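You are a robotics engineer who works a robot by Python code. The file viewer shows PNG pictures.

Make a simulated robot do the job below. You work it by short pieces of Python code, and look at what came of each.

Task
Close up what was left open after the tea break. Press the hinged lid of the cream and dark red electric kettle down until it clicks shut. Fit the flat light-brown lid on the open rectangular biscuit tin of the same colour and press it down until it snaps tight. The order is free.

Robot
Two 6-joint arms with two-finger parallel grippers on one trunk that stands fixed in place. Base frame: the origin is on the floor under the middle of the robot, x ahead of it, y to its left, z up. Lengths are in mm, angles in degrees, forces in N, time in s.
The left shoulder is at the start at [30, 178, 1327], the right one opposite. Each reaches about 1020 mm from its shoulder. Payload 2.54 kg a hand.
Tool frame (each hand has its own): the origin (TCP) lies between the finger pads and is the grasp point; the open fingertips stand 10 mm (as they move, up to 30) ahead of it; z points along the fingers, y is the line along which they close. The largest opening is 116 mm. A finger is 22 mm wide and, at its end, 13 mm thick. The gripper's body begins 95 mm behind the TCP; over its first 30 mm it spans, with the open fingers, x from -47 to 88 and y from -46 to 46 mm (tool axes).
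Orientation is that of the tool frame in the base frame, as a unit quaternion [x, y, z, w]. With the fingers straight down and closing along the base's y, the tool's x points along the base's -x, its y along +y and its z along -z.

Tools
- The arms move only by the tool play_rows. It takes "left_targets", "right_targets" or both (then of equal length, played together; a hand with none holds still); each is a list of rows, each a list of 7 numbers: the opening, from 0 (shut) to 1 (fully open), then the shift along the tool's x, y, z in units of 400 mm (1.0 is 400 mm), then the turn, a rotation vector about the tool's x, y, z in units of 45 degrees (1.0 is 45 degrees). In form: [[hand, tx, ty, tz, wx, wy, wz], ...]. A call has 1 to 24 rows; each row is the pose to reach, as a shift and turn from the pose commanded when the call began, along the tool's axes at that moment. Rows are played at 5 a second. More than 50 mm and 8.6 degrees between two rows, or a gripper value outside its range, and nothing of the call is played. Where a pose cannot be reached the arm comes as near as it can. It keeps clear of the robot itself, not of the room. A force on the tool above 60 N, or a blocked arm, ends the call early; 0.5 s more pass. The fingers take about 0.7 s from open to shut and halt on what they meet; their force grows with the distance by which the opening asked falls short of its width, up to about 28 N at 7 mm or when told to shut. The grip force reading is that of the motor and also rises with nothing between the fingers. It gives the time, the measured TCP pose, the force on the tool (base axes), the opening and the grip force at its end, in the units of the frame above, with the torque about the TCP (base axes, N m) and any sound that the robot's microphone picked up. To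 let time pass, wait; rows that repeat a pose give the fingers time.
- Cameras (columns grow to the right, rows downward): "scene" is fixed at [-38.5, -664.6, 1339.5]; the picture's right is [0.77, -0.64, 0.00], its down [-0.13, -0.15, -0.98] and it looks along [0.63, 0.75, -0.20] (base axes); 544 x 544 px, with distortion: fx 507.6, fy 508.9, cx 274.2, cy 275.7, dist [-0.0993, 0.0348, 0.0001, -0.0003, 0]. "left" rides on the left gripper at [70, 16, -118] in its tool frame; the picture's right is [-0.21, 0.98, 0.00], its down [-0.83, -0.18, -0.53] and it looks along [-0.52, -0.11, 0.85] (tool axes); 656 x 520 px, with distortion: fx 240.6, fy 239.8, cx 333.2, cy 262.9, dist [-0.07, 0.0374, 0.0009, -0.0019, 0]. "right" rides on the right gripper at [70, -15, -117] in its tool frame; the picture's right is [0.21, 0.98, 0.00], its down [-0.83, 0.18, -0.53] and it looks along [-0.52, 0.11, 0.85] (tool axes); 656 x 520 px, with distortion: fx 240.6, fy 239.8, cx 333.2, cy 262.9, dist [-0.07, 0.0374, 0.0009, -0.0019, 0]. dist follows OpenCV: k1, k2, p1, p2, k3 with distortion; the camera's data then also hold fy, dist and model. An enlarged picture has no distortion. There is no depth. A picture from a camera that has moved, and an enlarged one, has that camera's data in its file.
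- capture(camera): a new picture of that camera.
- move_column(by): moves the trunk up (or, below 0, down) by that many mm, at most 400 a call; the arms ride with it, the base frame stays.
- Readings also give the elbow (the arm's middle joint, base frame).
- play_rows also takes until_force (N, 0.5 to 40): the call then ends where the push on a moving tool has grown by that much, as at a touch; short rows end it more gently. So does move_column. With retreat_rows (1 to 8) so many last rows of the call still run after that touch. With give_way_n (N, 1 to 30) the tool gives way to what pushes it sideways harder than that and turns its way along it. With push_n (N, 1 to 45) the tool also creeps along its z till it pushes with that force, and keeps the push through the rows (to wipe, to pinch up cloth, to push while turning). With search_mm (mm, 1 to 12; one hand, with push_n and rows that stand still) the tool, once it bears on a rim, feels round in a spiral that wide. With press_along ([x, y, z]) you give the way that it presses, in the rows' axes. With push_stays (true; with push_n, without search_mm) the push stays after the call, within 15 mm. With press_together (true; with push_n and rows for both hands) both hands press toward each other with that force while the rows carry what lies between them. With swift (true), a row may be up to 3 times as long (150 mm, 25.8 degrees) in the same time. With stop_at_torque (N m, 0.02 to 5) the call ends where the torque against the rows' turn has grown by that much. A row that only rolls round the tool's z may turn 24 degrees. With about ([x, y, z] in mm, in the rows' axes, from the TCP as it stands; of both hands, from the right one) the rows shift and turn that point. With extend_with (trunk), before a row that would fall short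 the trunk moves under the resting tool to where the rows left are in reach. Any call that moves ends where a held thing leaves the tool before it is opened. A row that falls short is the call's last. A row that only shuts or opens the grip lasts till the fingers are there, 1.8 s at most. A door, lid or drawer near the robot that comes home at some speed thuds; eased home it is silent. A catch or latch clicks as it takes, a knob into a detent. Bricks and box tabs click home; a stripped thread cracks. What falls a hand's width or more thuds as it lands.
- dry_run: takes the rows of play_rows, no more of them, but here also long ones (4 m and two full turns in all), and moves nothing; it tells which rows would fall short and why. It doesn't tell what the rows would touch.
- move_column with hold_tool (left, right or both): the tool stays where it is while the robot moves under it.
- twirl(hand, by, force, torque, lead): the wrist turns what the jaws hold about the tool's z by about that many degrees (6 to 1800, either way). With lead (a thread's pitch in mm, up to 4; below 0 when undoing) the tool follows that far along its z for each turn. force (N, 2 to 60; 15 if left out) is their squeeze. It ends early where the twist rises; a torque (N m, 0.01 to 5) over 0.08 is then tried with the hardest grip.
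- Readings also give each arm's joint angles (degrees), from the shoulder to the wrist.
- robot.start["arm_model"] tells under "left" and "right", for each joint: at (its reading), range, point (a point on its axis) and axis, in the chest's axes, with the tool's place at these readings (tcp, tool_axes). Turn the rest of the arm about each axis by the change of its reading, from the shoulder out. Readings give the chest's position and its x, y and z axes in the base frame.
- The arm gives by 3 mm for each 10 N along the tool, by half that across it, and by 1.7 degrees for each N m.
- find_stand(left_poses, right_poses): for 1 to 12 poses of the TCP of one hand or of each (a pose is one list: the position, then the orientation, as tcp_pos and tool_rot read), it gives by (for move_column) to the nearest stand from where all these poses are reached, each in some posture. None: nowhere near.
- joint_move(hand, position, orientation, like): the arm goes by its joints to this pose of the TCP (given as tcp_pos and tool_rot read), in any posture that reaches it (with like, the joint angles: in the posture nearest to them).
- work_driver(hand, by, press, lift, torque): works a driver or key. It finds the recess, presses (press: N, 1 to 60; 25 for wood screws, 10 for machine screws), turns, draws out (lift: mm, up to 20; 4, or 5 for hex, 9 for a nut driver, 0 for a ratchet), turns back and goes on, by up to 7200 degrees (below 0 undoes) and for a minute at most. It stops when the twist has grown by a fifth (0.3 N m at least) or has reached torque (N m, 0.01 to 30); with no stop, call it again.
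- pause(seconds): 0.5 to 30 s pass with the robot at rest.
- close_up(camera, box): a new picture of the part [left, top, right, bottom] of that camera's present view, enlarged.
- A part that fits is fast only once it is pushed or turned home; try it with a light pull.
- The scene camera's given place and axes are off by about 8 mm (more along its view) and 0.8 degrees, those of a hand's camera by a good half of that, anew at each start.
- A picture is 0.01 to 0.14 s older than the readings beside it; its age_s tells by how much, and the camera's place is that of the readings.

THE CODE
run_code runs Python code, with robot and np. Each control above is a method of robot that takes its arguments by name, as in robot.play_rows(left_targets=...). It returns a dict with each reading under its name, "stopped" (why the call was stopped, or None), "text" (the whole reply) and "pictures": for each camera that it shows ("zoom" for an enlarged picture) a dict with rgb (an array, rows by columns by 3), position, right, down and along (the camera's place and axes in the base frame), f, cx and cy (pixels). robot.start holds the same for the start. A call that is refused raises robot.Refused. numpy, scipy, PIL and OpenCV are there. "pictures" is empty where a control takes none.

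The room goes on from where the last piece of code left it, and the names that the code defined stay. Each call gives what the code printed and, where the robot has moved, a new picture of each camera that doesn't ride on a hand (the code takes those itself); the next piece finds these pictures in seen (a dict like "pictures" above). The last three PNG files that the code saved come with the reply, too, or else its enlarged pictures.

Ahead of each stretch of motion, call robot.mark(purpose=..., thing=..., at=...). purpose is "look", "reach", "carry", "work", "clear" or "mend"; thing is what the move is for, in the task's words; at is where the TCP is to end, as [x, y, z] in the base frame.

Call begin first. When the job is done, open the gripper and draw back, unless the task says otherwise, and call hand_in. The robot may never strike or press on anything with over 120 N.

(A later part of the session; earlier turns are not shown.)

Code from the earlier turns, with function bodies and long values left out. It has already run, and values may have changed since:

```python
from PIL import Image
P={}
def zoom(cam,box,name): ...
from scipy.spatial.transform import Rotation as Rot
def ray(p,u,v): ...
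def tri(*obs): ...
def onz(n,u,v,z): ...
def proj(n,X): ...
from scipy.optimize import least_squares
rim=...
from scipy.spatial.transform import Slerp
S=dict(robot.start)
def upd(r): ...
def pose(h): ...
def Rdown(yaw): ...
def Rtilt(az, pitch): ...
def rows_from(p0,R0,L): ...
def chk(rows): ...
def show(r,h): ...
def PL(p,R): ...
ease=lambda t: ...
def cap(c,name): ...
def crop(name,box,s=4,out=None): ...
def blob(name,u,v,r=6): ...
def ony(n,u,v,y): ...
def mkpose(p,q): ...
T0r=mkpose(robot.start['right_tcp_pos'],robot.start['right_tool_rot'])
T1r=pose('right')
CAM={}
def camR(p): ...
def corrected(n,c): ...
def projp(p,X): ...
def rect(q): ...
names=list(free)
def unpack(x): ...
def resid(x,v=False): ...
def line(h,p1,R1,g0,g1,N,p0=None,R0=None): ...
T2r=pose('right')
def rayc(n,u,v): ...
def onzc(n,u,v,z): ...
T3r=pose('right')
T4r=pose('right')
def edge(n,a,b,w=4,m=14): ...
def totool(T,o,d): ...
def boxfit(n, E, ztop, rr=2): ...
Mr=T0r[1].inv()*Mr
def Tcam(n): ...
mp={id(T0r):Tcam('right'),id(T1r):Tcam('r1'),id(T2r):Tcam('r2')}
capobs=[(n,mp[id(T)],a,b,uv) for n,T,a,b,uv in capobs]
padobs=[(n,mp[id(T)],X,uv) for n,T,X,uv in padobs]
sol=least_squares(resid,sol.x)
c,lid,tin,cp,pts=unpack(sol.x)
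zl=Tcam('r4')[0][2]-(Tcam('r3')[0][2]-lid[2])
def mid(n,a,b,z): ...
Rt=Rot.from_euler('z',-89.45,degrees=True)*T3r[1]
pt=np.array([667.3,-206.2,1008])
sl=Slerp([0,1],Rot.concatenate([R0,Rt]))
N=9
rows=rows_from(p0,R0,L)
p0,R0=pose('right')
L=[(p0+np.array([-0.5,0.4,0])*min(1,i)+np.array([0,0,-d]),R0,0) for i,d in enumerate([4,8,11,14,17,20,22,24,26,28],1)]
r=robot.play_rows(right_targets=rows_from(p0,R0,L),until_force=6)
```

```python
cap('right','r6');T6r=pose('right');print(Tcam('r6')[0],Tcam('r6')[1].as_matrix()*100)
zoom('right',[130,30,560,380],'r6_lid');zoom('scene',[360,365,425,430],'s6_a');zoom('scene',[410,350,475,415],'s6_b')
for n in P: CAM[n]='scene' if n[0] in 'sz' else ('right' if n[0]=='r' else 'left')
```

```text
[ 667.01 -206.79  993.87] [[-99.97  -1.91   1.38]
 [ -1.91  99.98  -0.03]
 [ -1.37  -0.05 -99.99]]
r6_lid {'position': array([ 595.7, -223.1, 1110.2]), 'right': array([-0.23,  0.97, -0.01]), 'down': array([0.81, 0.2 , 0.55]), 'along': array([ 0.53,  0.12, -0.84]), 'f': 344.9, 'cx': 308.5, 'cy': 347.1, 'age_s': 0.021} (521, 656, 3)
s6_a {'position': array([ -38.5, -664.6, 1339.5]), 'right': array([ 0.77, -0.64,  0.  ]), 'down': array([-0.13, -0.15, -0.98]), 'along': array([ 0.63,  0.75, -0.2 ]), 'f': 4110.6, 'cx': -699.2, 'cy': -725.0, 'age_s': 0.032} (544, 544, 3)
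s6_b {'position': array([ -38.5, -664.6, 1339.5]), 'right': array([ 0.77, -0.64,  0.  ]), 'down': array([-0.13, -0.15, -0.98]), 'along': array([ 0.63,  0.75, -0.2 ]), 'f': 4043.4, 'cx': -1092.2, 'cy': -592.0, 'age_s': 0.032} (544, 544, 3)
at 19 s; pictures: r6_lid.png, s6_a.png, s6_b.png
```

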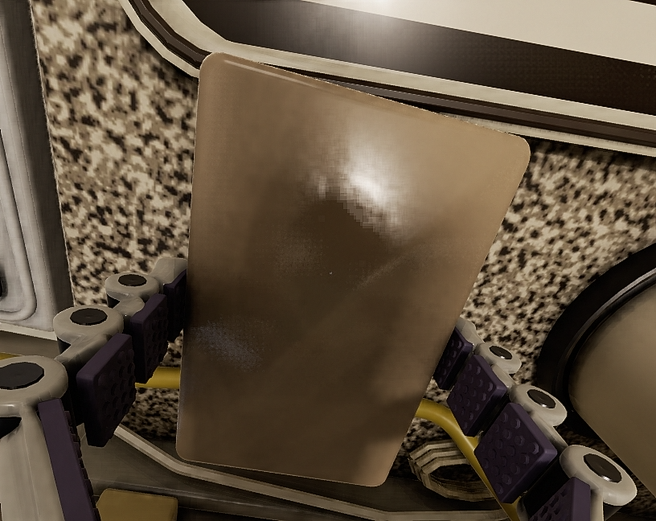

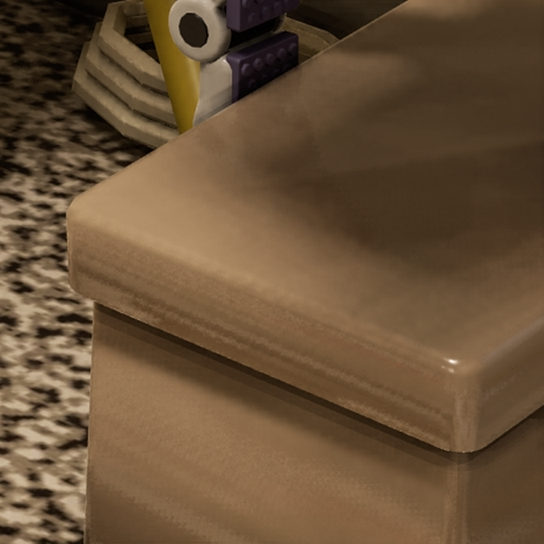

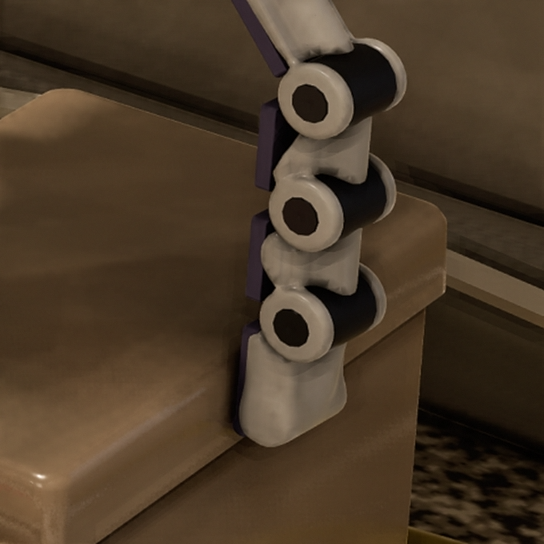

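```python
def sil_res(o,d,ctr,R,half,r):
    o=R.inv().apply(o-ctr);d=R.inv().apply(d);t0=-o@d;h=np.array(half)-r
    t=t0+np.linspace(-110,110,441)
    for it in range(2):
        q=np.abs(o+t[:,None]*d)-h;s=np.linalg.norm(np.maximum(q,0),axis=1)+np.minimum(q.max(1),0)-r;i=s.argmin()
        t=t[i]+np.linspace(-.6,.6,25)
    return s[i]
def pts_of(n,segs,w=4):
    out=[]
    for a,b in segs:
        a,b=edge(n,a,b,w=w,m=8);out+=[(n,a),(n,b)]
    return out
obs5=pts_of('r4_lid',[((230,54),(525,139)),((200,450),(355,472)),((193,75),(183,420)),((537,175),(391,450))])
o5s=pts_of('s5_hand',[((64,152),(64,180)),((492,128),(492,155)),((80,134),(125,116)),((190,89),(262,59)),((305,58),(380,81)),((80,195),(260,267)),((295,266),(375,227))])
o6=pts_of('r6_lid',[((235,57),(510,132)),((195,462),(360,485)),((199,80),(178,440)),((524,172),(393,468))])
o6+=pts_of('s6_a',[((67,220),(69,280)),((85,192),(170,142)),((90,298),(430,442))])+pts_of('s6_b',[((446,225),(446,285)),((95,93),(250,143)),((110,537),(230,450))])
otin=pts_of('s5_hand',[((74,225),(68,380)),((475,200),(468,290))])
T4c,T5c=Tcam('r4'),Tcam('r5')
def f(q,v=False):
    dims=np.array([q[0],q[1],q[2]])/2;r=q[3];out=[]
    Rl=Rot.from_rotvec(np.radians(q[7:10]))
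    for T,ob in((T4c,obs5),(T5c,o5s)):
        ctr=T[0]+T[1].apply(q[4:7]);out+=[sil_res(*rayc(n,*uv),ctr,T[1]*Rl,dims,r) for n,uv in ob]
    out+=[sil_res(*rayc(n,*uv),q[10:13],Rot.from_rotvec(np.radians(q[13:16])),dims,r) for n,uv in o6]
    out+=[(q[3]-3.5)/3,(q[1]-100)/1.5,q[7]/1,q[8]/1]
    return np.array(out)
s6=least_squares(f,[149,100,19,3.5,-2,0,11,0,0,0,669,-207,981,0,-5,.7],diff_step=None,x_scale=1,jac='3-point');q=s6.x;print(q,s6.fun)
print('hover centre',T5c[0]+T5c[1].apply(q[4:7]))
Rl=Rot.from_rotvec(np.radians(q[13:16]))
for sx in(-1,1):print('bottom edge',q[10:13]+Rl.apply([sx*q[0]/2,0,-q[2]/2]),'top',q[10:13]+Rl.apply([sx*q[0]/2,0,q[2]/2]))
print(np.array(rect(tin)))
print([sil_res(*rayc(n,*uv),np.array([tin[0],tin[1],tin[2]-45]),Rot.from_euler('z',tin[3],degrees=True),[tin[4]/2,tin[5]/2,45],2) for n,uv in otin])
```

```text
[ 148.64   99.5    22.62    4.29   -1.66   -0.07   11.83   -0.18    0.17
    0.31  668.87 -207.2   981.46    0.38   -6.93    0.94] [-0.07 -0.23 -0.77 -0.57 -0.17 -0.39 -0.46 -0.63  0.03 -0.07  0.12  0.08
 -0.09  0.09  0.25  0.48  0.37  0.47  0.03 -0.23 -0.07 -0.24  0.16  0.39
  0.44  0.17 -0.14 -0.23  0.72  0.05 -0.22 -0.04 -0.04 -0.16  0.17 -0.08
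  0.15  0.24 -0.24 -0.07  0.2   0.26  0.26 -0.34 -0.18  0.17]
hover centre [ 670.92 -207.77  995.84]
bottom edge [ 596.47 -208.3   961.26] top [ 593.74 -208.47  983.71]
bottom edge [ 744.01 -205.94  979.21] top [ 741.28 -206.11 1001.66]
[[ 600.86 -253.17  979.7 ]
 [ 600.01 -162.87  979.7 ]
 [ 740.96 -161.54  979.7 ]
 [ 741.81 -251.84  979.7 ]]
[np.float64(0.16218060440525006), np.float64(-0.08186967237529563), np.float64(0.36703279599328376), np.float64(0.35925454059129125)]
at 19 s; pictures: none, as the robot has not moved
```

```python
robot.mark(purpose='work',thing='flat light-brown lid of the biscuit tin',at=[669,-207,983])
p0,R0=pose('right')
L=[(p0+np.array(d),R0,0) for d in [(1.5,0.2,0),(2.8,0.3,-0.5),(2.8,0.3,-2),(2.6,0.3,-4),(2.4,0.3,-6),(2.2,0.3,-8),(2,0.3,-10),(2,0.3,-12)]]
r=robot.play_rows(right_targets=rows_from(p0,R0,L),until_force=7);show(r,'right')
zoom('scene',[355,345,475,465],'s7_hand');cap('right','r7');zoom('right',[130,30,560,380],'r7_lid')
```

```text
{'stopped': "stopped in row 8 (right hand): the force on the tool changed by as much as was asked; the commanded pose now lies on the row's line, as far along as the tool got", 'time': 21.2, 'right_tcp_pos': [668.7, -205.5, 987.7], 'right_tool_rot': [-0.01, 1.0, 0.0, -0.004], 'right_wrist_force': [1.4, -1.0, 1.8], 'right_torque': [-0.02, 0.08, 0.0], 'right_width': 99.9, 'right_gripper_force': 27.5, 'right_joint angles': [2.5, 44.1, 0.0, 116.8, 0.0, 90.2, -3.6], 'right_elbow': [275.3, -188.0, 1381.4], "right joints allow a turn about the tool's z of": [170.0, -160.0], 'chest position': [3.2, -0.4, 1128.2]}
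s7_hand {'position': array([ -38.5, -664.6, 1339.5]), 'right': array([ 0.77, -0.64,  0.  ]), 'down': array([-0.13, -0.15, -0.98]), 'along': array([ 0.63,  0.75, -0.2 ]), 'f': 2201.7, 'cx': -352.2, 'cy': -299.9, 'age_s': 0.02} (544, 544, 3)
r7_lid {'position': array([ 601.2, -222.7, 1106.8]), 'right': array([-0.23,  0.97,  0.  ]), 'down': array([0.83, 0.19, 0.53]), 'along': array([ 0.51,  0.12, -0.85]), 'f': 344.9, 'cx': 308.5, 'cy': 347.1, 'age_s': 0.042} (521, 656, 3)
at 21 s; pictures: scene, s7_hand.png, r7.png, r7_lid.png
```

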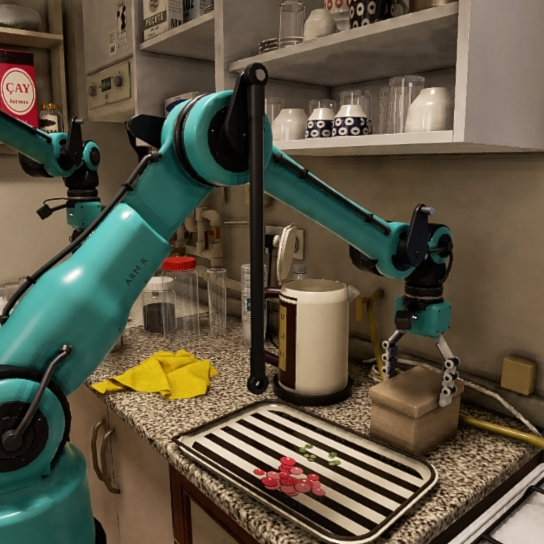

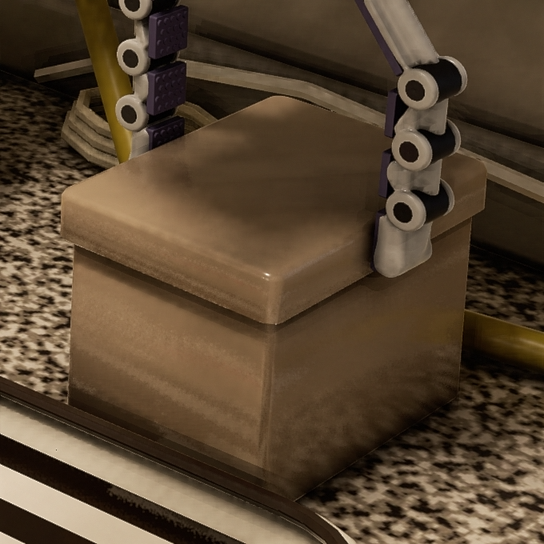

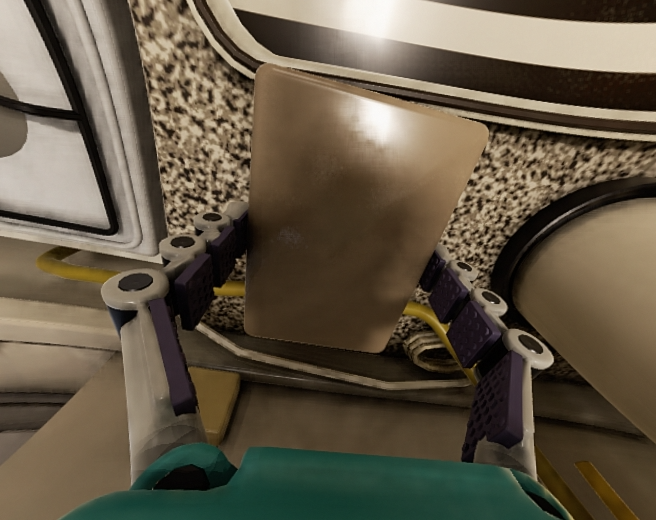

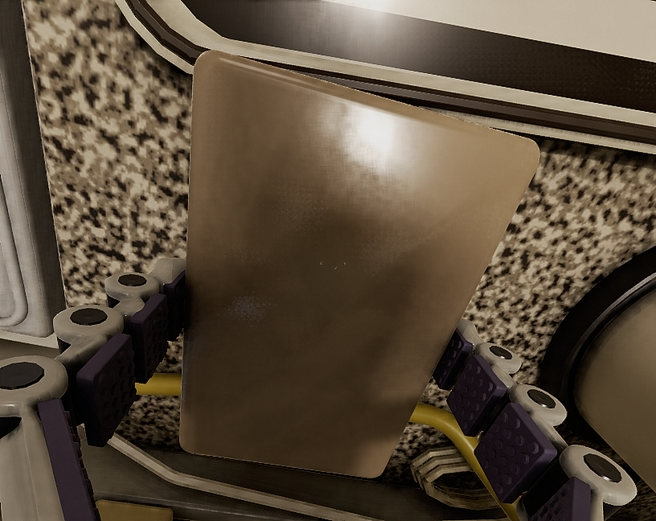

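```python
robot.mark(purpose='work',thing='flat light-brown lid of the biscuit tin',at=[669,-206,983])
r=robot.play_rows(right_targets=[[0,0,0,0,0,0,0]]*8,push_n=30);upd(r);print(r['text'])
zoom('scene',[355,345,475,465],'s8_hand');cap('right','r8');zoom('right',[130,30,560,380],'r8_lid')
```

```text
time: 23.2
left_tcp_pos: [326.3, 403.9, 1136.4]
left_tool_rot: [0.0, 1.0, 0.0, 0.0]
left_wrist_force: [0.0, 0.0, 0.7]
left_mean force: [0.19, -0.05, -0.09]
left_torque: [0.02, 0.03, 0.03]
left_width: 116.0
left_gripper_force: 0.0
left_joint angles: [37.3, -6.6, 0.0, 107.4, 0.0, 90.0, -37.3]
left_elbow: [-0.8, 156.1, 1477.5]
right_tcp_pos: [668.6, -205.1, 977.8]
right_tool_rot: [-0.009, 1.0, 0.0, 0.004]
right_wrist_force: [0.4, -1.2, 22.1]
right_mean force: [1.98, -0.9, 17.43]
right_torque: [-0.03, -0.01, -0.02]
right_width: 99.4
right_gripper_force: 27.4
right_joint angles: [2.6, 44.6, 0.0, 118.6, 0.1, 89.4, -3.6]
right_elbow: [276.3, -188.7, 1379.9]
right joints allow a turn about the tool's z of: [170.0, -160.0]
trunk travel left (down, up): [-177.0, 363.0]
chest position: [0.6, 0.9, 1128.6]
chest axes: [[1.0, 0.0, -0.0009], [0.0, 1.0, -0.0009], [0.0009, 0.0009, 1.0]]
heard: snap
s8_hand {'position': array([ -38.5, -664.6, 1339.5]), 'right': array([ 0.77, -0.64,  0.  ]), 'down': array([-0.13, -0.15, -0.98]), 'along': array([ 0.63,  0.75, -0.2 ]), 'f': 2201.7, 'cx': -352.2, 'cy': -299.9, 'age_s': 0.024} (544, 544, 3)
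r8_lid {'position': array([ 597.4, -222.1, 1093.8]), 'right': array([-0.23,  0.97, -0.  ]), 'down': array([0.82, 0.2 , 0.54]), 'along': array([ 0.53,  0.12, -0.84]), 'f': 344.9, 'cx': 308.5, 'cy': 347.1, 'age_s': 0.046} (521, 656, 3)
at 23 s; pictures: scene, s8_hand.png, r8.png, r8_lid.png
```

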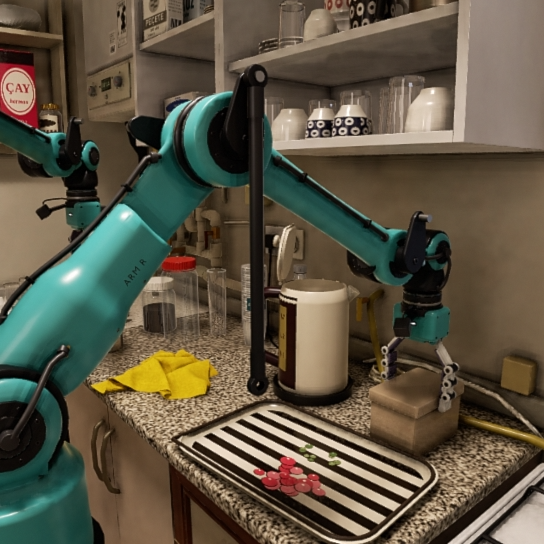

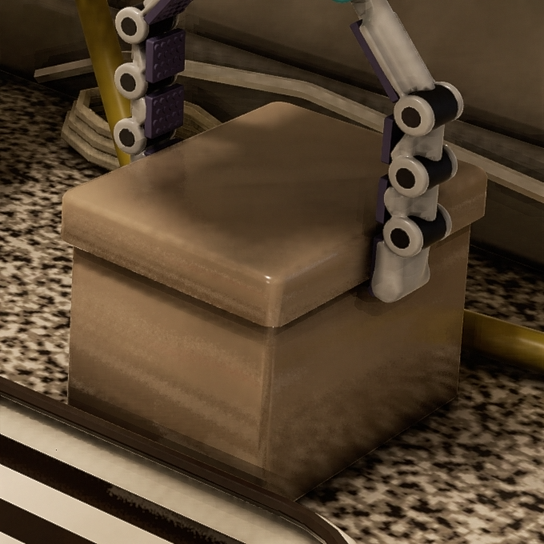

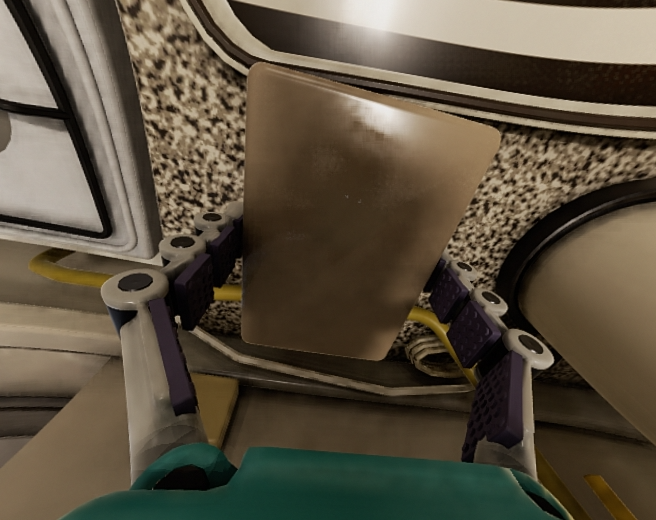

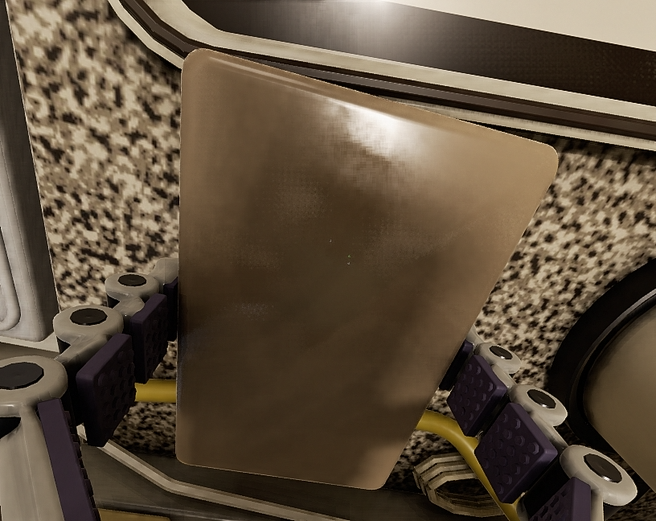

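```python
robot.mark(purpose='work',thing='flat light-brown lid of the biscuit tin',at=[669,-205,982])
r=robot.play_rows(right_targets=[[0,0,0,-d/400,0,0,0] for d in (4,8,10.5,10.5,10.5)]);show(r,'right');print([l for l in r['text'].split('\n') if 'heard' in l])
zoom('scene',[355,345,475,465],'s9_hand')
```

```text
{'stopped': None, 'time': 24.6, 'right_tcp_pos': [668.6, -205.7, 979.4], 'right_tool_rot': [-0.01, 1.0, -0.001, 0.003], 'right_wrist_force': [0.7, 1.2, -2.0], 'right_mean force': [-0.33, -0.19, -1.2], 'right_torque': [0.02, 0.01, -0.04], 'right_width': 99.4, 'right_gripper_force': 26.3, 'right_joint angles': [2.6, 44.3, 0.0, 118.3, 0.1, 89.5, -3.6], 'right_elbow': [278.4, -189.2, 1379.3], "right joints allow a turn about the tool's z of": [170.0, -160.0], 'chest position': [3.9, 0.6, 1127.7]}
[]
s9_hand {'position': array([ -38.5, -664.6, 1339.5]), 'right': array([ 0.77, -0.64,  0.  ]), 'down': array([-0.13, -0.15, -0.98]), 'along': array([ 0.63,  0.75, -0.2 ]), 'f': 2201.7, 'cx': -352.2, 'cy': -299.9, 'age_s': 0.024} (544, 544, 3)
at 25 s; pictures: scene, s9_hand.png
```

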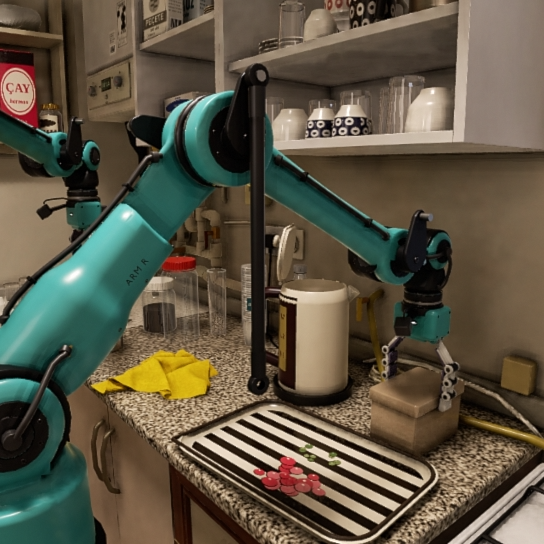

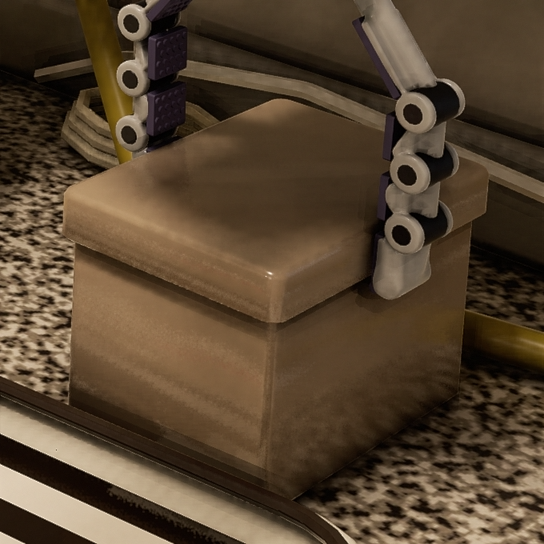

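```python
ims=[Image.fromarray(P[n]['rgb']).crop((330,330,480,480)).resize((450,450),Image.BICUBIC) for n in('s8_hand','s9_hand')]
W=Image.new('RGB',(900,450));W.paste(ims[0],(0,0));W.paste(ims[1],(450,0));W.save('cmp.png')
for n in('s5_hand','s7_hand','s8_hand','s9_hand'):
    print(n,'tin foot',np.round(edge(n,(340,472),(445,410),w=7),1).ravel(),'lid skirt',np.round(edge(n,(100,258),(240,315),w=8),1).ravel())
```

```text
s5_hand tin foot [340.9 473.4 447.  413.4] lid skirt [100.4 257.  236.4 323.8]
s7_hand tin foot [340.3 472.5 446.8 413. ] lid skirt [101.1 255.2 240.5 313.9]
s8_hand tin foot [338.  468.7 447.  413.4] lid skirt [100.4 257.1 239.5 316.2]
s9_hand tin foot [341.7 474.9 446.9 413.3] lid skirt [102.  253.1 241.2 312.1]
at 25 s; pictures: cmp.png
```

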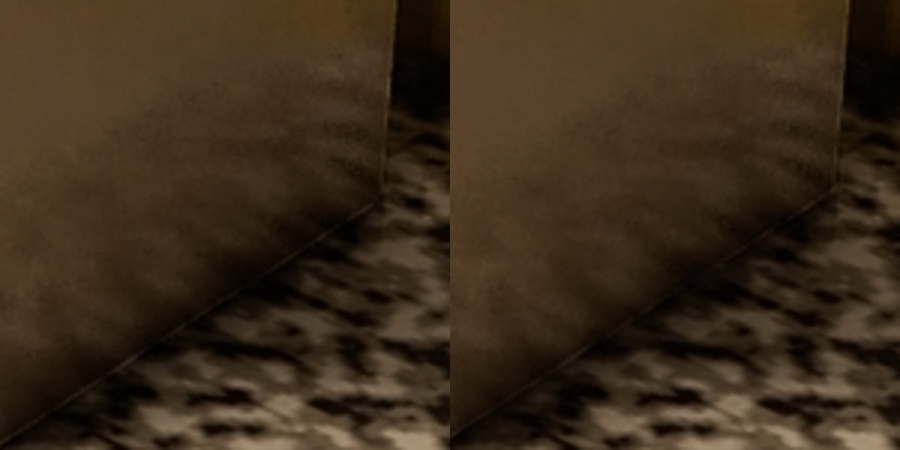

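```python
robot.mark(purpose='clear',thing='biscuit tin with its lid',at=[470,-290,1090])
p0,R0=pose('right');pd=p0+[0,0,-2.2]
L=[(pd,R0,0),(pd,R0,0),(pd,R0,1)]
r=robot.play_rows(right_targets=rows_from(p0,R0,L));show(r,'right')
p0,R0=pose('right');N=12;L=[]
for i in range(1,N+1):
    t=i/N;a=ease(np.clip((t-0.17)/0.83,0,1));b=ease(np.clip((t-0.35)/0.65,0,1));zz=55*ease(min(1,t/0.33))+(1090-p0[2]-55)*ease(np.clip((t-0.45)/0.55,0,1))
    L.append(([p0[0]+(470-p0[0])*a,p0[1]+(-290-p0[1])*b,p0[2]+zz],R0,1))
rows=rows_from(p0,R0,L);print(chk(rows));print(np.array([l[0] for l in L]))
if S['right_width']>113:
    r=robot.play_rows(right_targets=rows);show(r,'right')
cap('left','l1');zoom('scene',[355,345,475,465],'s10_tin');zoom('scene',[245,210,365,330],'s10_ket')
```

```text
{'stopped': None, 'time': 25.6, 'right_tcp_pos': [668.8, -207.0, 977.4], 'right_tool_rot': [-0.01, 1.0, -0.001, 0.003], 'right_wrist_force': [0.1, 0.6, 0.2], 'right_mean force': [-0.43, -0.01, -0.35], 'right_torque': [0.0, 0.01, -0.01], 'right_width': 116.2, 'right_gripper_force': 0.0, 'right_joint angles': [2.6, 44.5, 0.0, 118.4, 0.1, 89.6, -3.7], 'right_elbow': [277.6, -189.6, 1383.3], "right joints allow a turn about the tool's z of": [170.0, -160.0], 'chest position': [3.7, 0.6, 1127.8]}
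(12, np.float64(35.2), np.float64(0.0))
[[ 668.8  -207.    986.15]
 [ 668.8  -207.   1005.32]
 [ 663.62 -207.   1024.27]
 [ 648.73 -207.   1032.4 ]
 [ 626.56 -209.44 1032.4 ]
 [ 599.51 -218.22 1033.74]
 [ 570.   -231.41 1040.91]
 [ 540.44 -246.9  1052.17]
 [ 513.24 -262.61 1065.12]
 [ 490.83 -276.43 1077.34]
 [ 475.61 -286.26 1086.43]
 [ 470.   -290.   1090.  ]]
{'stopped': None, 'time': 28.6, 'right_tcp_pos': [468.8, -288.3, 1090.2], 'right_tool_rot': [-0.01, 1.0, 0.0, 0.002], 'right_wrist_force': [-0.6, 0.3, 0.6], 'right_torque': [-0.01, 0.0, -0.02], 'right_width': 116.2, 'right_gripper_force': 0.0, 'right_joint angles': [14.3, 8.8, 0.0, 115.4, 0.2, 89.6, -15.4], 'right_elbow': [81.9, -190.1, 1476.5], "right joints allow a turn about the tool's z of": [180.0, -150.0], 'chest position': [2.9, 0.2, 1127.1]}
s10_tin {'position': array([ -38.5, -664.6, 1339.5]), 'right': array([ 0.77, -0.64,  0.  ]), 'down': array([-0.13, -0.15, -0.98]), 'along': array([ 0.63,  0.75, -0.2 ]), 'f': 2201.7, 'cx': -352.2, 'cy': -299.9, 'age_s': 0.016} (544, 544, 3)
s10_ket {'position': array([ -38.5, -664.6, 1339.5]), 'right': array([ 0.77, -0.64,  0.  ]), 'down': array([-0.13, -0.15, -0.98]), 'along': array([ 0.63,  0.75, -0.2 ]), 'f': 2291.1, 'cx': 132.1, 'cy': 297.9, 'age_s': 0.016} (544, 544, 3)
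at 29 s; pictures: scene, l1.png, s10_tin.png, s10_ket.png
```

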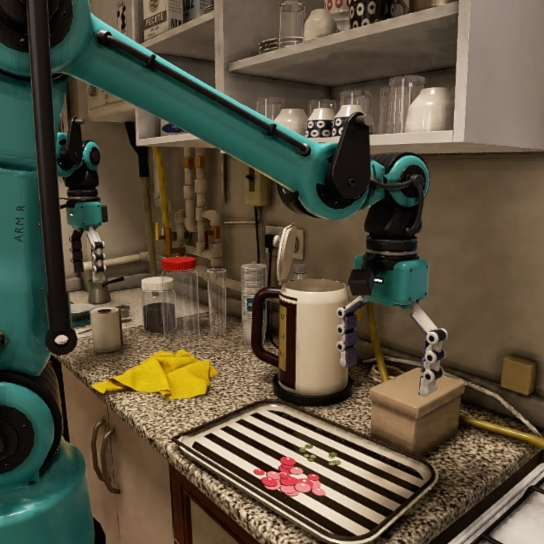

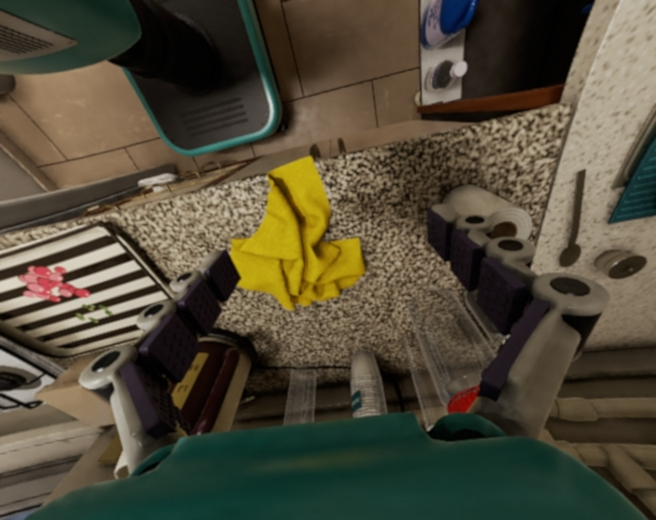

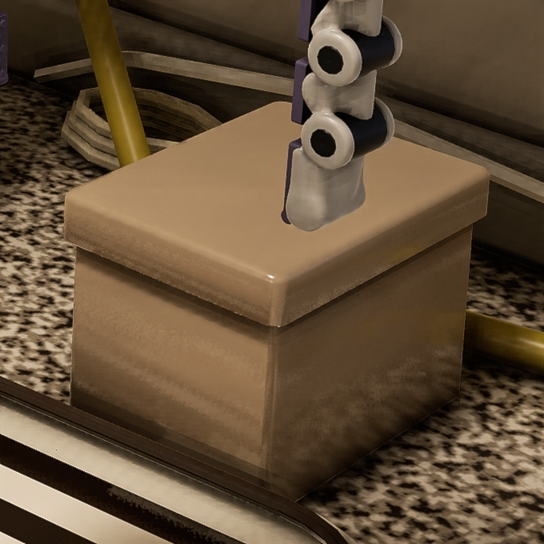

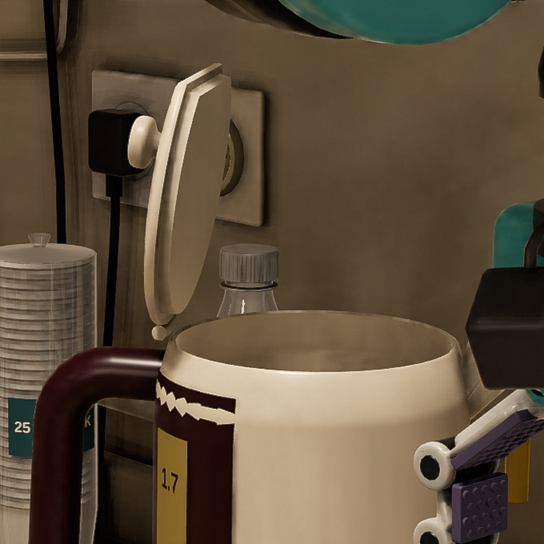

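```python
for n in P: CAM[n]='scene' if n[0] in 'sz' else ('right' if n[0]=='r' else 'left')
def tric(*obs):
    A=np.zeros((3,3));b=np.zeros(3);rs=[]
    for n,u,v in obs:
        o,d=rayc(n,u,v);M=np.eye(3)-np.outer(d,d);A+=M;b+=M@o;rs.append((o,M))
    X=np.linalg.solve(A,b);return X,[round(float(np.linalg.norm(M@(X-o))),1) for o,M in rs]
def res(q):
    r=[]
    for n,L in rim.items():
        for u,v in L:
            o,d=rayc(n,u,v)
            t=np.linspace(0,2*np.pi,3000);X=np.c_[q[0]+q[3]*np.cos(t),q[1]+q[3]*np.sin(t),np.full_like(t,q[2])]-o
            r.append(np.linalg.norm(X-np.outer(X@d,d),axis=1).min())
    return np.array(r)
s=least_squares(res,[680,66,1115,66],diff_step=1e-4);print(s.x,s.fun)
print(dict(zip(names,pts)))
print('hinge end',tric(('s_ket',159,333),('l_ket',329,263)),'mid',tric(('s_ket',168,328),('l_ket',346,270)))
print('knob tip',tric(('s_ket',130,141),('r_ket',557,337),('l_ket',299,384)))
print('spout',[onzc('s_ket',495,358,z) for z in(1105,1112)])
print('handle top',tric(('s_ket',110,358),('r_ket',462,200),('l_ket',362,240)))
print('cups top',tric(('s_ket',42,250),('r_ket',598,445)),'bottle',tric(('s_ket',249,250),('l_ket',566,372)))
print('jar lid',tric(('scene0',179,261),('left',434,309)),'glass',tric(('scene0',216,270),('left',411,334)))
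crop('s_ket',(100,40,300,360),3,'kc')
```

```text
[ 677.75   59.08 1116.25   65.24] [0.42 1.14 0.11 0.44 0.65 0.05 0.01 0.43 0.42 0.06 0.66 0.67 0.66 0.72
 0.29 0.36 0.19 0.07 0.12 0.17]
{'R1': array([ 452.2 , -117.63,  888.14]), 'R2': array([ 393.34, -142.62,  888.28]), 'R3': array([ 395.64, -114.57,  888.27]), 'F': array([ 508.3 , -108.95,  888.3 ]), 'A': array([ 520.53, -153.54,  888.34]), 'knob': array([ 624.11,  123.63, 1206.83]), 'kc1': array([ 610.  ,   74.08, 1237.8 ]), 'kc2': array([ 677.24,  126.94, 1236.94]), 'cab1': array([ 571.7 , -305.14, 1383.81]), 'cab2': array([ 571.71, -320.89, 1383.52])}
hinge end (array([ 623.36,  105.82, 1118.71]), [0.4, 0.4]) mid (array([ 634.62,  113.08, 1117.9 ]), [0.9, 0.9])
knob tip (array([ 623.09,  124.9 , 1207.7 ]), [2.2, 1.3, 1.3])
spout [array([ 750.52,   14.39, 1105.  ]), array([ 727.04,   -6.11, 1112.  ])]
handle top (array([ 607.13,  130.72, 1107.78]), [6.5, 10.2, 7.2])
cups top (array([ 757.36,  368.53, 1106.05]), [0.2, 0.2]) bottle (array([ 793.06,  231.75, 1118.62]), [2.7, 2.7])
jar lid (array([ 629.25,  549.14, 1103.07]), [5.9, 5.9]) glass (array([ 725.42,  507.99, 1073.92]), [3.3, 3.3])
at 29 s; pictures: kc.png
```

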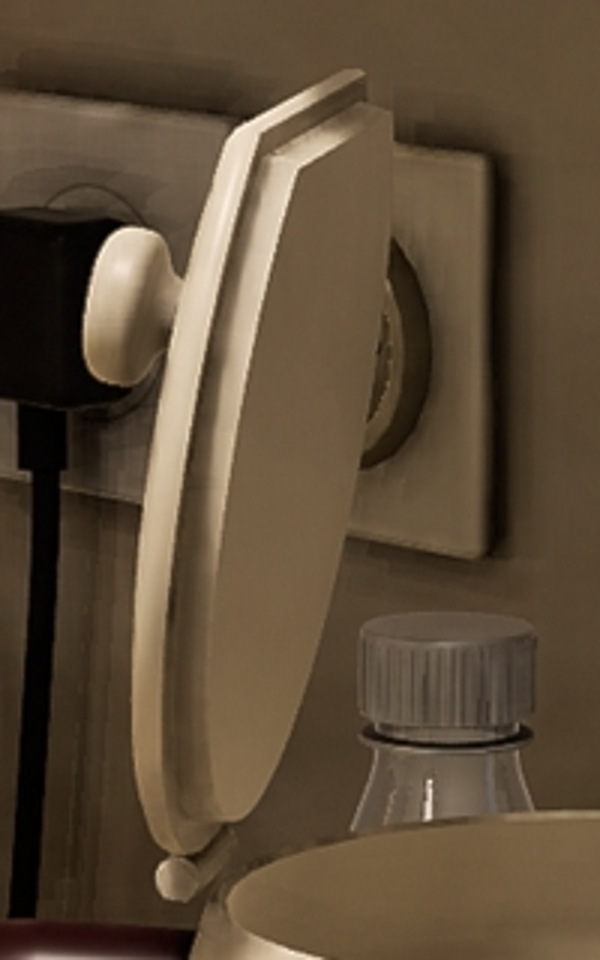

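```python
H=np.array([634.6,113.1,1118.5]);U=np.array([0.625,-0.781,0]);Z=np.array([0,0,1.])
def lidframe(a):
    a=np.radians(a);return U*np.cos(a)+Z*np.sin(a),-U*np.sin(a)+Z*np.cos(a)
def knob(a,al=85,h=31.5):
    e,n=lidframe(a);return H+al*e+h*n
Rk=Rtilt(-42,30);dk=Rk.apply([0,0,1]);pre=knob(80)+40*lidframe(80)[1]-30*dk;print(knob(80),pre,knob(0))
rowsk=line('left',pre,Rk,1,0,14);print(chk(rowsk))
rowsk=[[max(0,1-(i+1)/9)]+x[1:] for i,x in enumerate(rowsk)]
print(robot.dry_run(left_targets=rowsk)['text'])
p0,R0=pose('left');Re=Rtilt(-42,35)
L=[(pre,Rk,0)]+[(knob(a)-30*Re.apply([0,0,1]),Re,0) for a in(80,60,40,20,0)]
print(robot.dry_run(left_targets=rows_from(p0,R0,L))['text'])
for p,R,g in L: print(p,'wrist',p-245*R.apply([0,0,1]),'cam',p+R.apply([88,16,-118]))
```

```text
[ 624.44  125.8  1207.68] [ 580.51  173.95 1229.62] [ 687.73   46.71 1150.  ]
(14, np.float64(33.4), np.float64(6.8))
every row is in reach
every row is in reach
[ 580.51  173.95 1229.62] wrist [ 422.83  315.92 1352.12] cam [ 482.57  283.66 1212.41]
[ 606.17  142.24 1224.89] wrist [ 457.03  276.53 1365.41] cam [ 507.54  252.59 1220.48]
[ 625.85  117.66 1225.07] wrist [ 476.71  251.95 1365.6 ] cam [ 527.21  228.   1220.67]
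[ 644.38   94.5  1214.47] wrist [ 495.24  228.79 1355.  ] cam [ 545.74  204.85 1210.07]
[ 659.53   75.58 1194.38] wrist [ 510.38  209.87 1334.91] cam [ 560.89  185.92 1189.98]
[ 669.46   63.16 1167.21] wrist [ 520.32  197.45 1307.73] cam [ 570.83  173.5  1162.8 ]
at 29 s; pictures: scene
```

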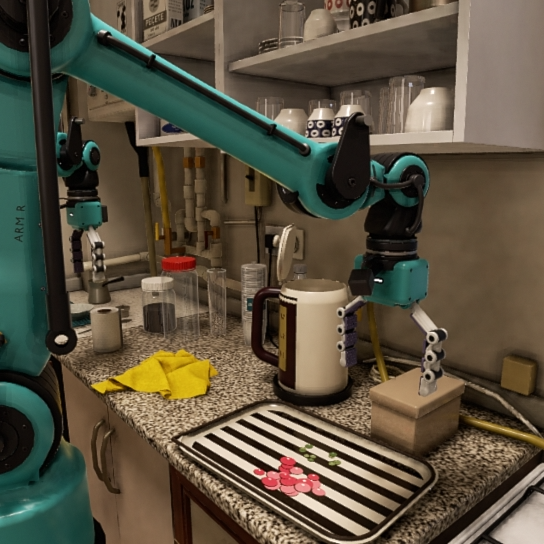

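```python
Rk=Rtilt(-36,30);dk=Rk.apply([0,0,1]);pre=knob(80)+40*lidframe(80)[1]-30*dk
rowsk=line('left',pre,Rk,1,0,13);rowsk=[[max(0,1-(i+1)/8)]+x[1:] for i,x in enumerate(rowsk)];print(chk(rowsk),pre)
robot.mark(purpose='reach',thing='hinged lid of the electric kettle',at=[round(float(v)) for v in pre])
r=robot.play_rows(left_targets=rowsk);show(r,'left')
cap('left','l2');zoom('left',[230,130,440,330],'l2_k');zoom('scene',[215,170,365,320],'s11_ket')
```

```text
(13, np.float64(36.1), np.float64(7.0)) [ 578.8   171.84 1229.62]
{'stopped': None, 'time': 32.6, 'left_tcp_pos': [578.1, 170.9, 1232.6], 'left_tool_rot': [0.267, 0.824, -0.155, 0.476], 'left_wrist_force': [0.1, -0.1, -0.3], 'left_torque': [0.01, -0.02, 0.04], 'left_width': 0.2, 'left_gripper_force': 23.0, 'left_joint angles': [17.5, -1.9, 0.0, 112.3, 54.4, 58.8, -69.6], 'left_elbow': [18.3, 177.7, 1482.6], "left joints allow a turn about the tool's z of": [100.0, -240.0], 'chest position': [3.1, -0.1, 1127.1]}
l2_k {'position': array([ 474.4,  264.1, 1231.9]), 'right': array([0.66, 0.73, 0.19]), 'down': array([-0.15, -0.12,  0.98]), 'along': array([ 0.74, -0.68,  0.03]), 'f': 608.6, 'cx': 322.1, 'cy': 347.7, 'age_s': 0.03} (521, 656, 3)
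s11_ket {'position': array([ -38.5, -664.6, 1339.5]), 'right': array([ 0.77, -0.64,  0.  ]), 'down': array([-0.13, -0.15, -0.98]), 'along': array([ 0.63,  0.75, -0.2 ]), 'f': 1828.5, 'cx': 214.4, 'cy': 383.4, 'age_s': 0.024} (544, 544, 3)
at 33 s; pictures: scene, l2.png, l2_k.png, s11_ket.png
```

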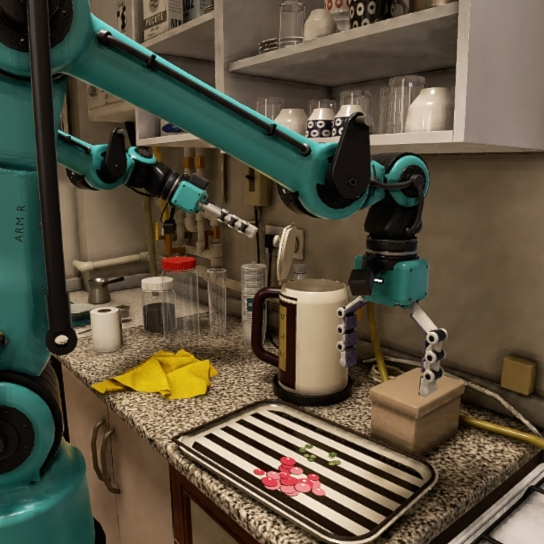

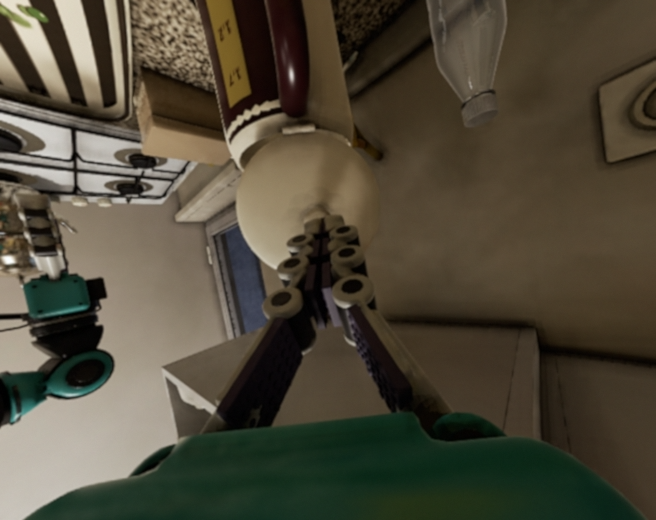

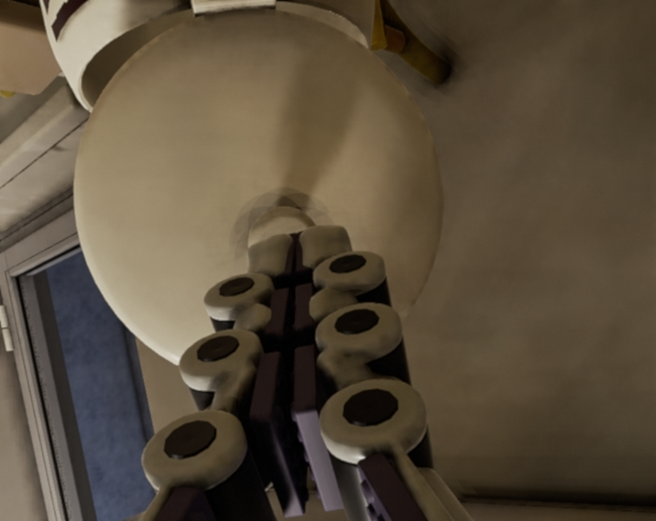

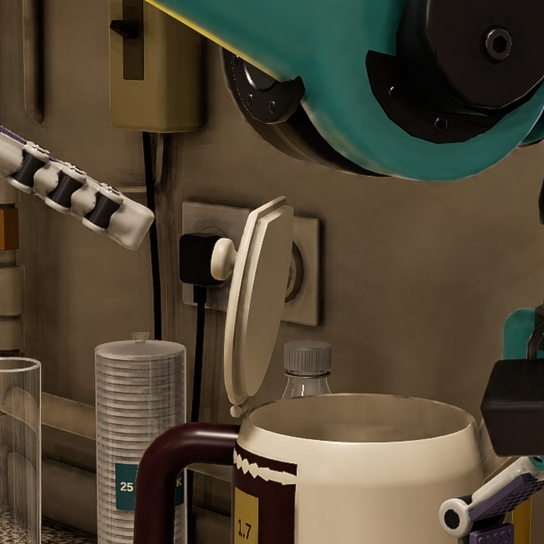

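```python
for n in P: CAM[n]='scene' if n[0] in 'sz' else ('right' if n[0]=='r' else 'left')
TL=pose('left')
def tl(X): return TL[0]+TL[1].apply(X)
for X in[(11,0,30),(11,-13,30),(-11,-13,30),(11,0,27),(11,-13,27),(-11,-13,27)]: print(X,projp(corrected('l2_k',c),tl(X)),projp(corrected('s11_ket',c),tl(X)))
print('knob',projp(corrected('l2_k',c),knob(80)),projp(corrected('s11_ket',c),knob(80)),tric(('l2_k',281,238),('s11_ket',212,258)))
print('hinge',projp(corrected('l2_k',c),H))
crop('s11_ket',(80,170,300,300),4,'kc');crop('l2_k',(220,170,380,300),4,'kc2')
```

```text
(11, 0, 30) [299.98 236.4 ] [138.71 251.95]
(11, -13, 30) [251.49 246.43] [139.26 254.8 ]
(-11, -13, 30) [272.9  318.25] [158.37 221.28]
(11, 0, 27) [299.67 240.86] [134.18 249.4 ]
(11, -13, 27) [250.4  251.01] [134.67 252.21]
(-11, -13, 27) [272.2 323.6] [153.78 218.67]
knob [290.58 258.19] [215.02 254.17] (array([ 621.94,  126.03, 1203.31]), [2.4, 2.4])
hinge [238.55  15.79]
at 33 s; pictures: kc.png, kc2.png
```

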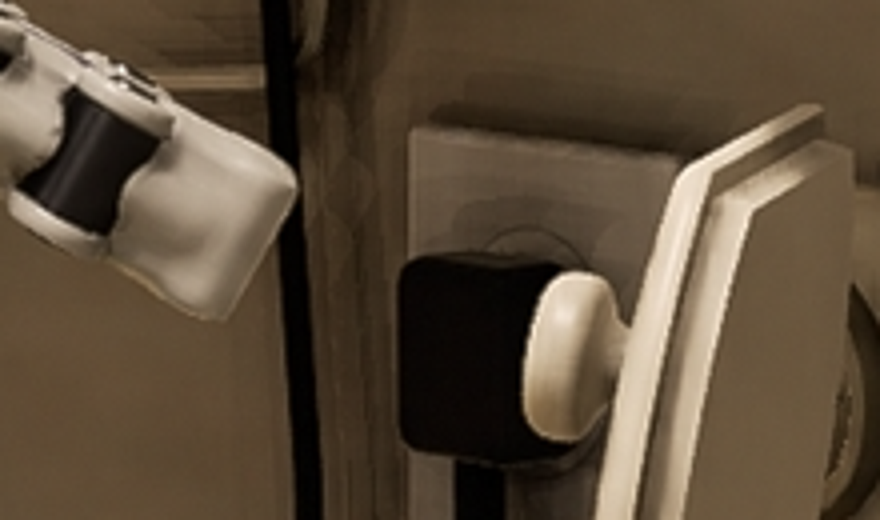

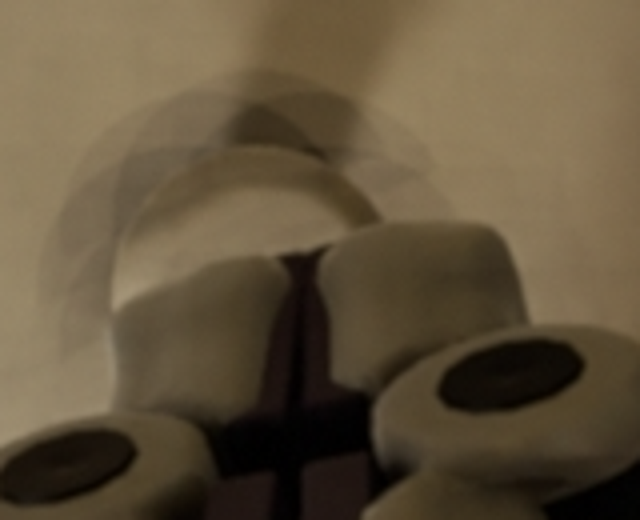

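```python
def ktcp(a,off=0):
    qx=np.interp(a,[15,60,80],[8.5,0,-4]);e,n=lidframe(a)
    return knob(a,83)+off*n-Rk.apply([qx,0,29])-np.array([0,0,1.5])
robot.mark(purpose='work',thing='hinged lid of the electric kettle',at=[round(float(v)) for v in ktcp(0)])
p0,R0=pose('left')
Pk=[p0+(ktcp(80)-p0)*f for f in(0.25,0.58,0.83,1)]+[ktcp(a) for a in(75,70,65,60)]
rows=rows_from(p0,R0,[(p,R0,0) for p in Pk]);print(chk(rows))
r=robot.play_rows(left_targets=rows);show(r,'left');print([l for l in r['text'].split('\n') if 'heard' in l])
cap('left','l3');zoom('scene',[215,170,365,320],'s12_ket')
```

```text
(8, np.float64(13.7), np.float64(0.0))
{'stopped': None, 'time': 34.7, 'left_tcp_pos': [621.2, 117.7, 1219.4], 'left_tool_rot': [0.267, 0.824, -0.154, 0.475], 'left_wrist_force': [0.2, -0.3, 0.3], 'left_torque': [0.01, 0.02, -0.01], 'left_width': 0.2, 'left_gripper_force': 23.4, 'left_joint angles': [8.6, 4.0, 0.0, 114.9, 50.6, 51.8, -63.1], 'left_elbow': [56.1, 183.0, 1484.3], "left joints allow a turn about the tool's z of": [110.0, -230.0], 'chest position': [3.4, -0.3, 1127.1]}
['heard: click']
s12_ket {'position': array([ -38.5, -664.6, 1339.5]), 'right': array([ 0.77, -0.64,  0.  ]), 'down': array([-0.13, -0.15, -0.98]), 'along': array([ 0.63,  0.75, -0.2 ]), 'f': 1828.5, 'cx': 214.4, 'cy': 383.4, 'age_s': 0.029} (544, 544, 3)
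at 35 s; pictures: scene, l3.png, s12_ket.png
```

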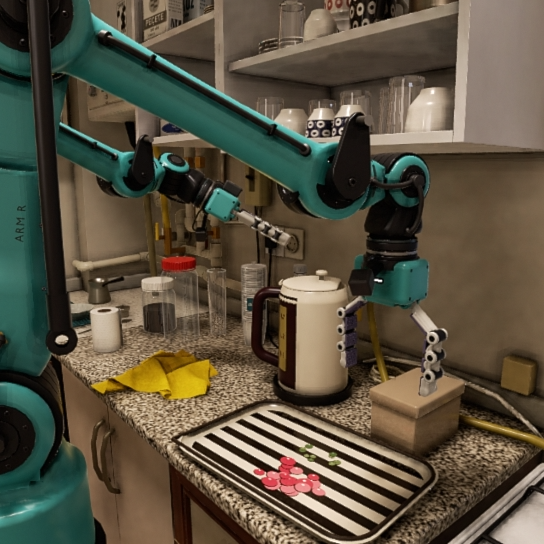

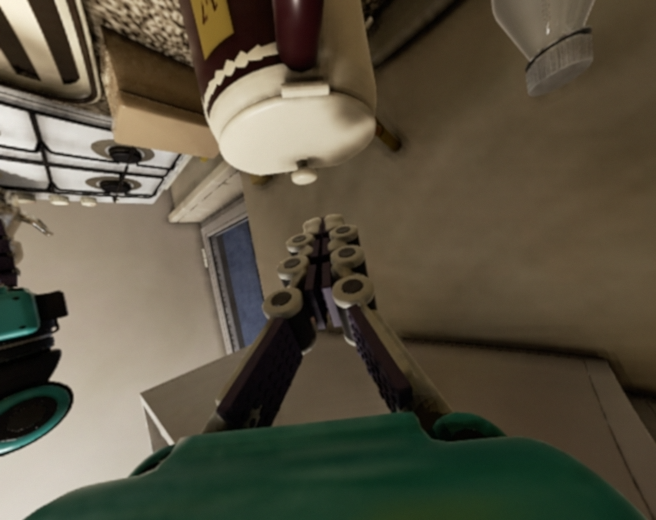

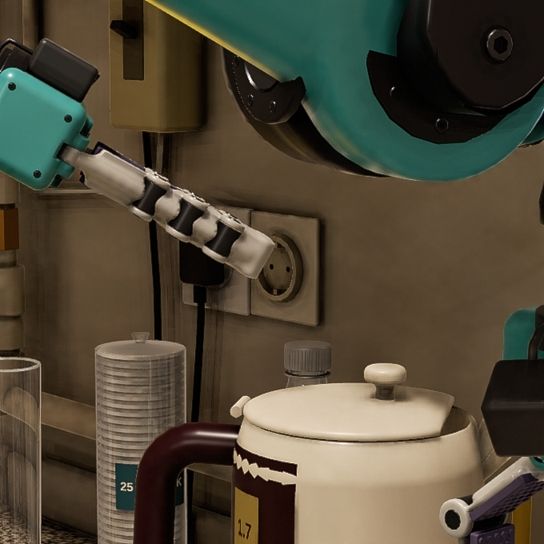

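```python
zoom('scene',[272,250,362,310],'s13_ket');zoom('left',[200,60,400,200],'l3_k')
for n in P: CAM[n]='scene' if n[0] in 'sz' else ('right' if n[0]=='r' else 'left')
print(tric(('s12_ket',385,366),('l3',304,182)),knob(0,83),projp(corrected('s12_ket',c),knob(0,83)))
```

```text
s13_ket {'position': array([ -38.5, -664.6, 1339.5]), 'right': array([ 0.77, -0.64,  0.  ]), 'down': array([-0.13, -0.15, -0.98]), 'along': array([ 0.63,  0.75, -0.2 ]), 'f': 3055.6, 'cx': 13.3, 'cy': 245.8, 'age_s': 0.029} (544, 544, 3)
l3_k {'position': array([ 518.5,  208.9, 1218.3]), 'right': array([0.66, 0.73, 0.19]), 'down': array([-0.15, -0.12,  0.98]), 'along': array([ 0.74, -0.67,  0.03]), 'f': 764.0, 'cx': 434.7, 'cy': 696.4, 'age_s': 0.035} (521, 656, 3)
(array([ 683.53,   46.5 , 1145.74]), [1.3, 1.3]) [ 686.48   48.28 1150.  ] [385.93 359.73]
at 35 s; pictures: s13_ket.png, l3_k.png
```

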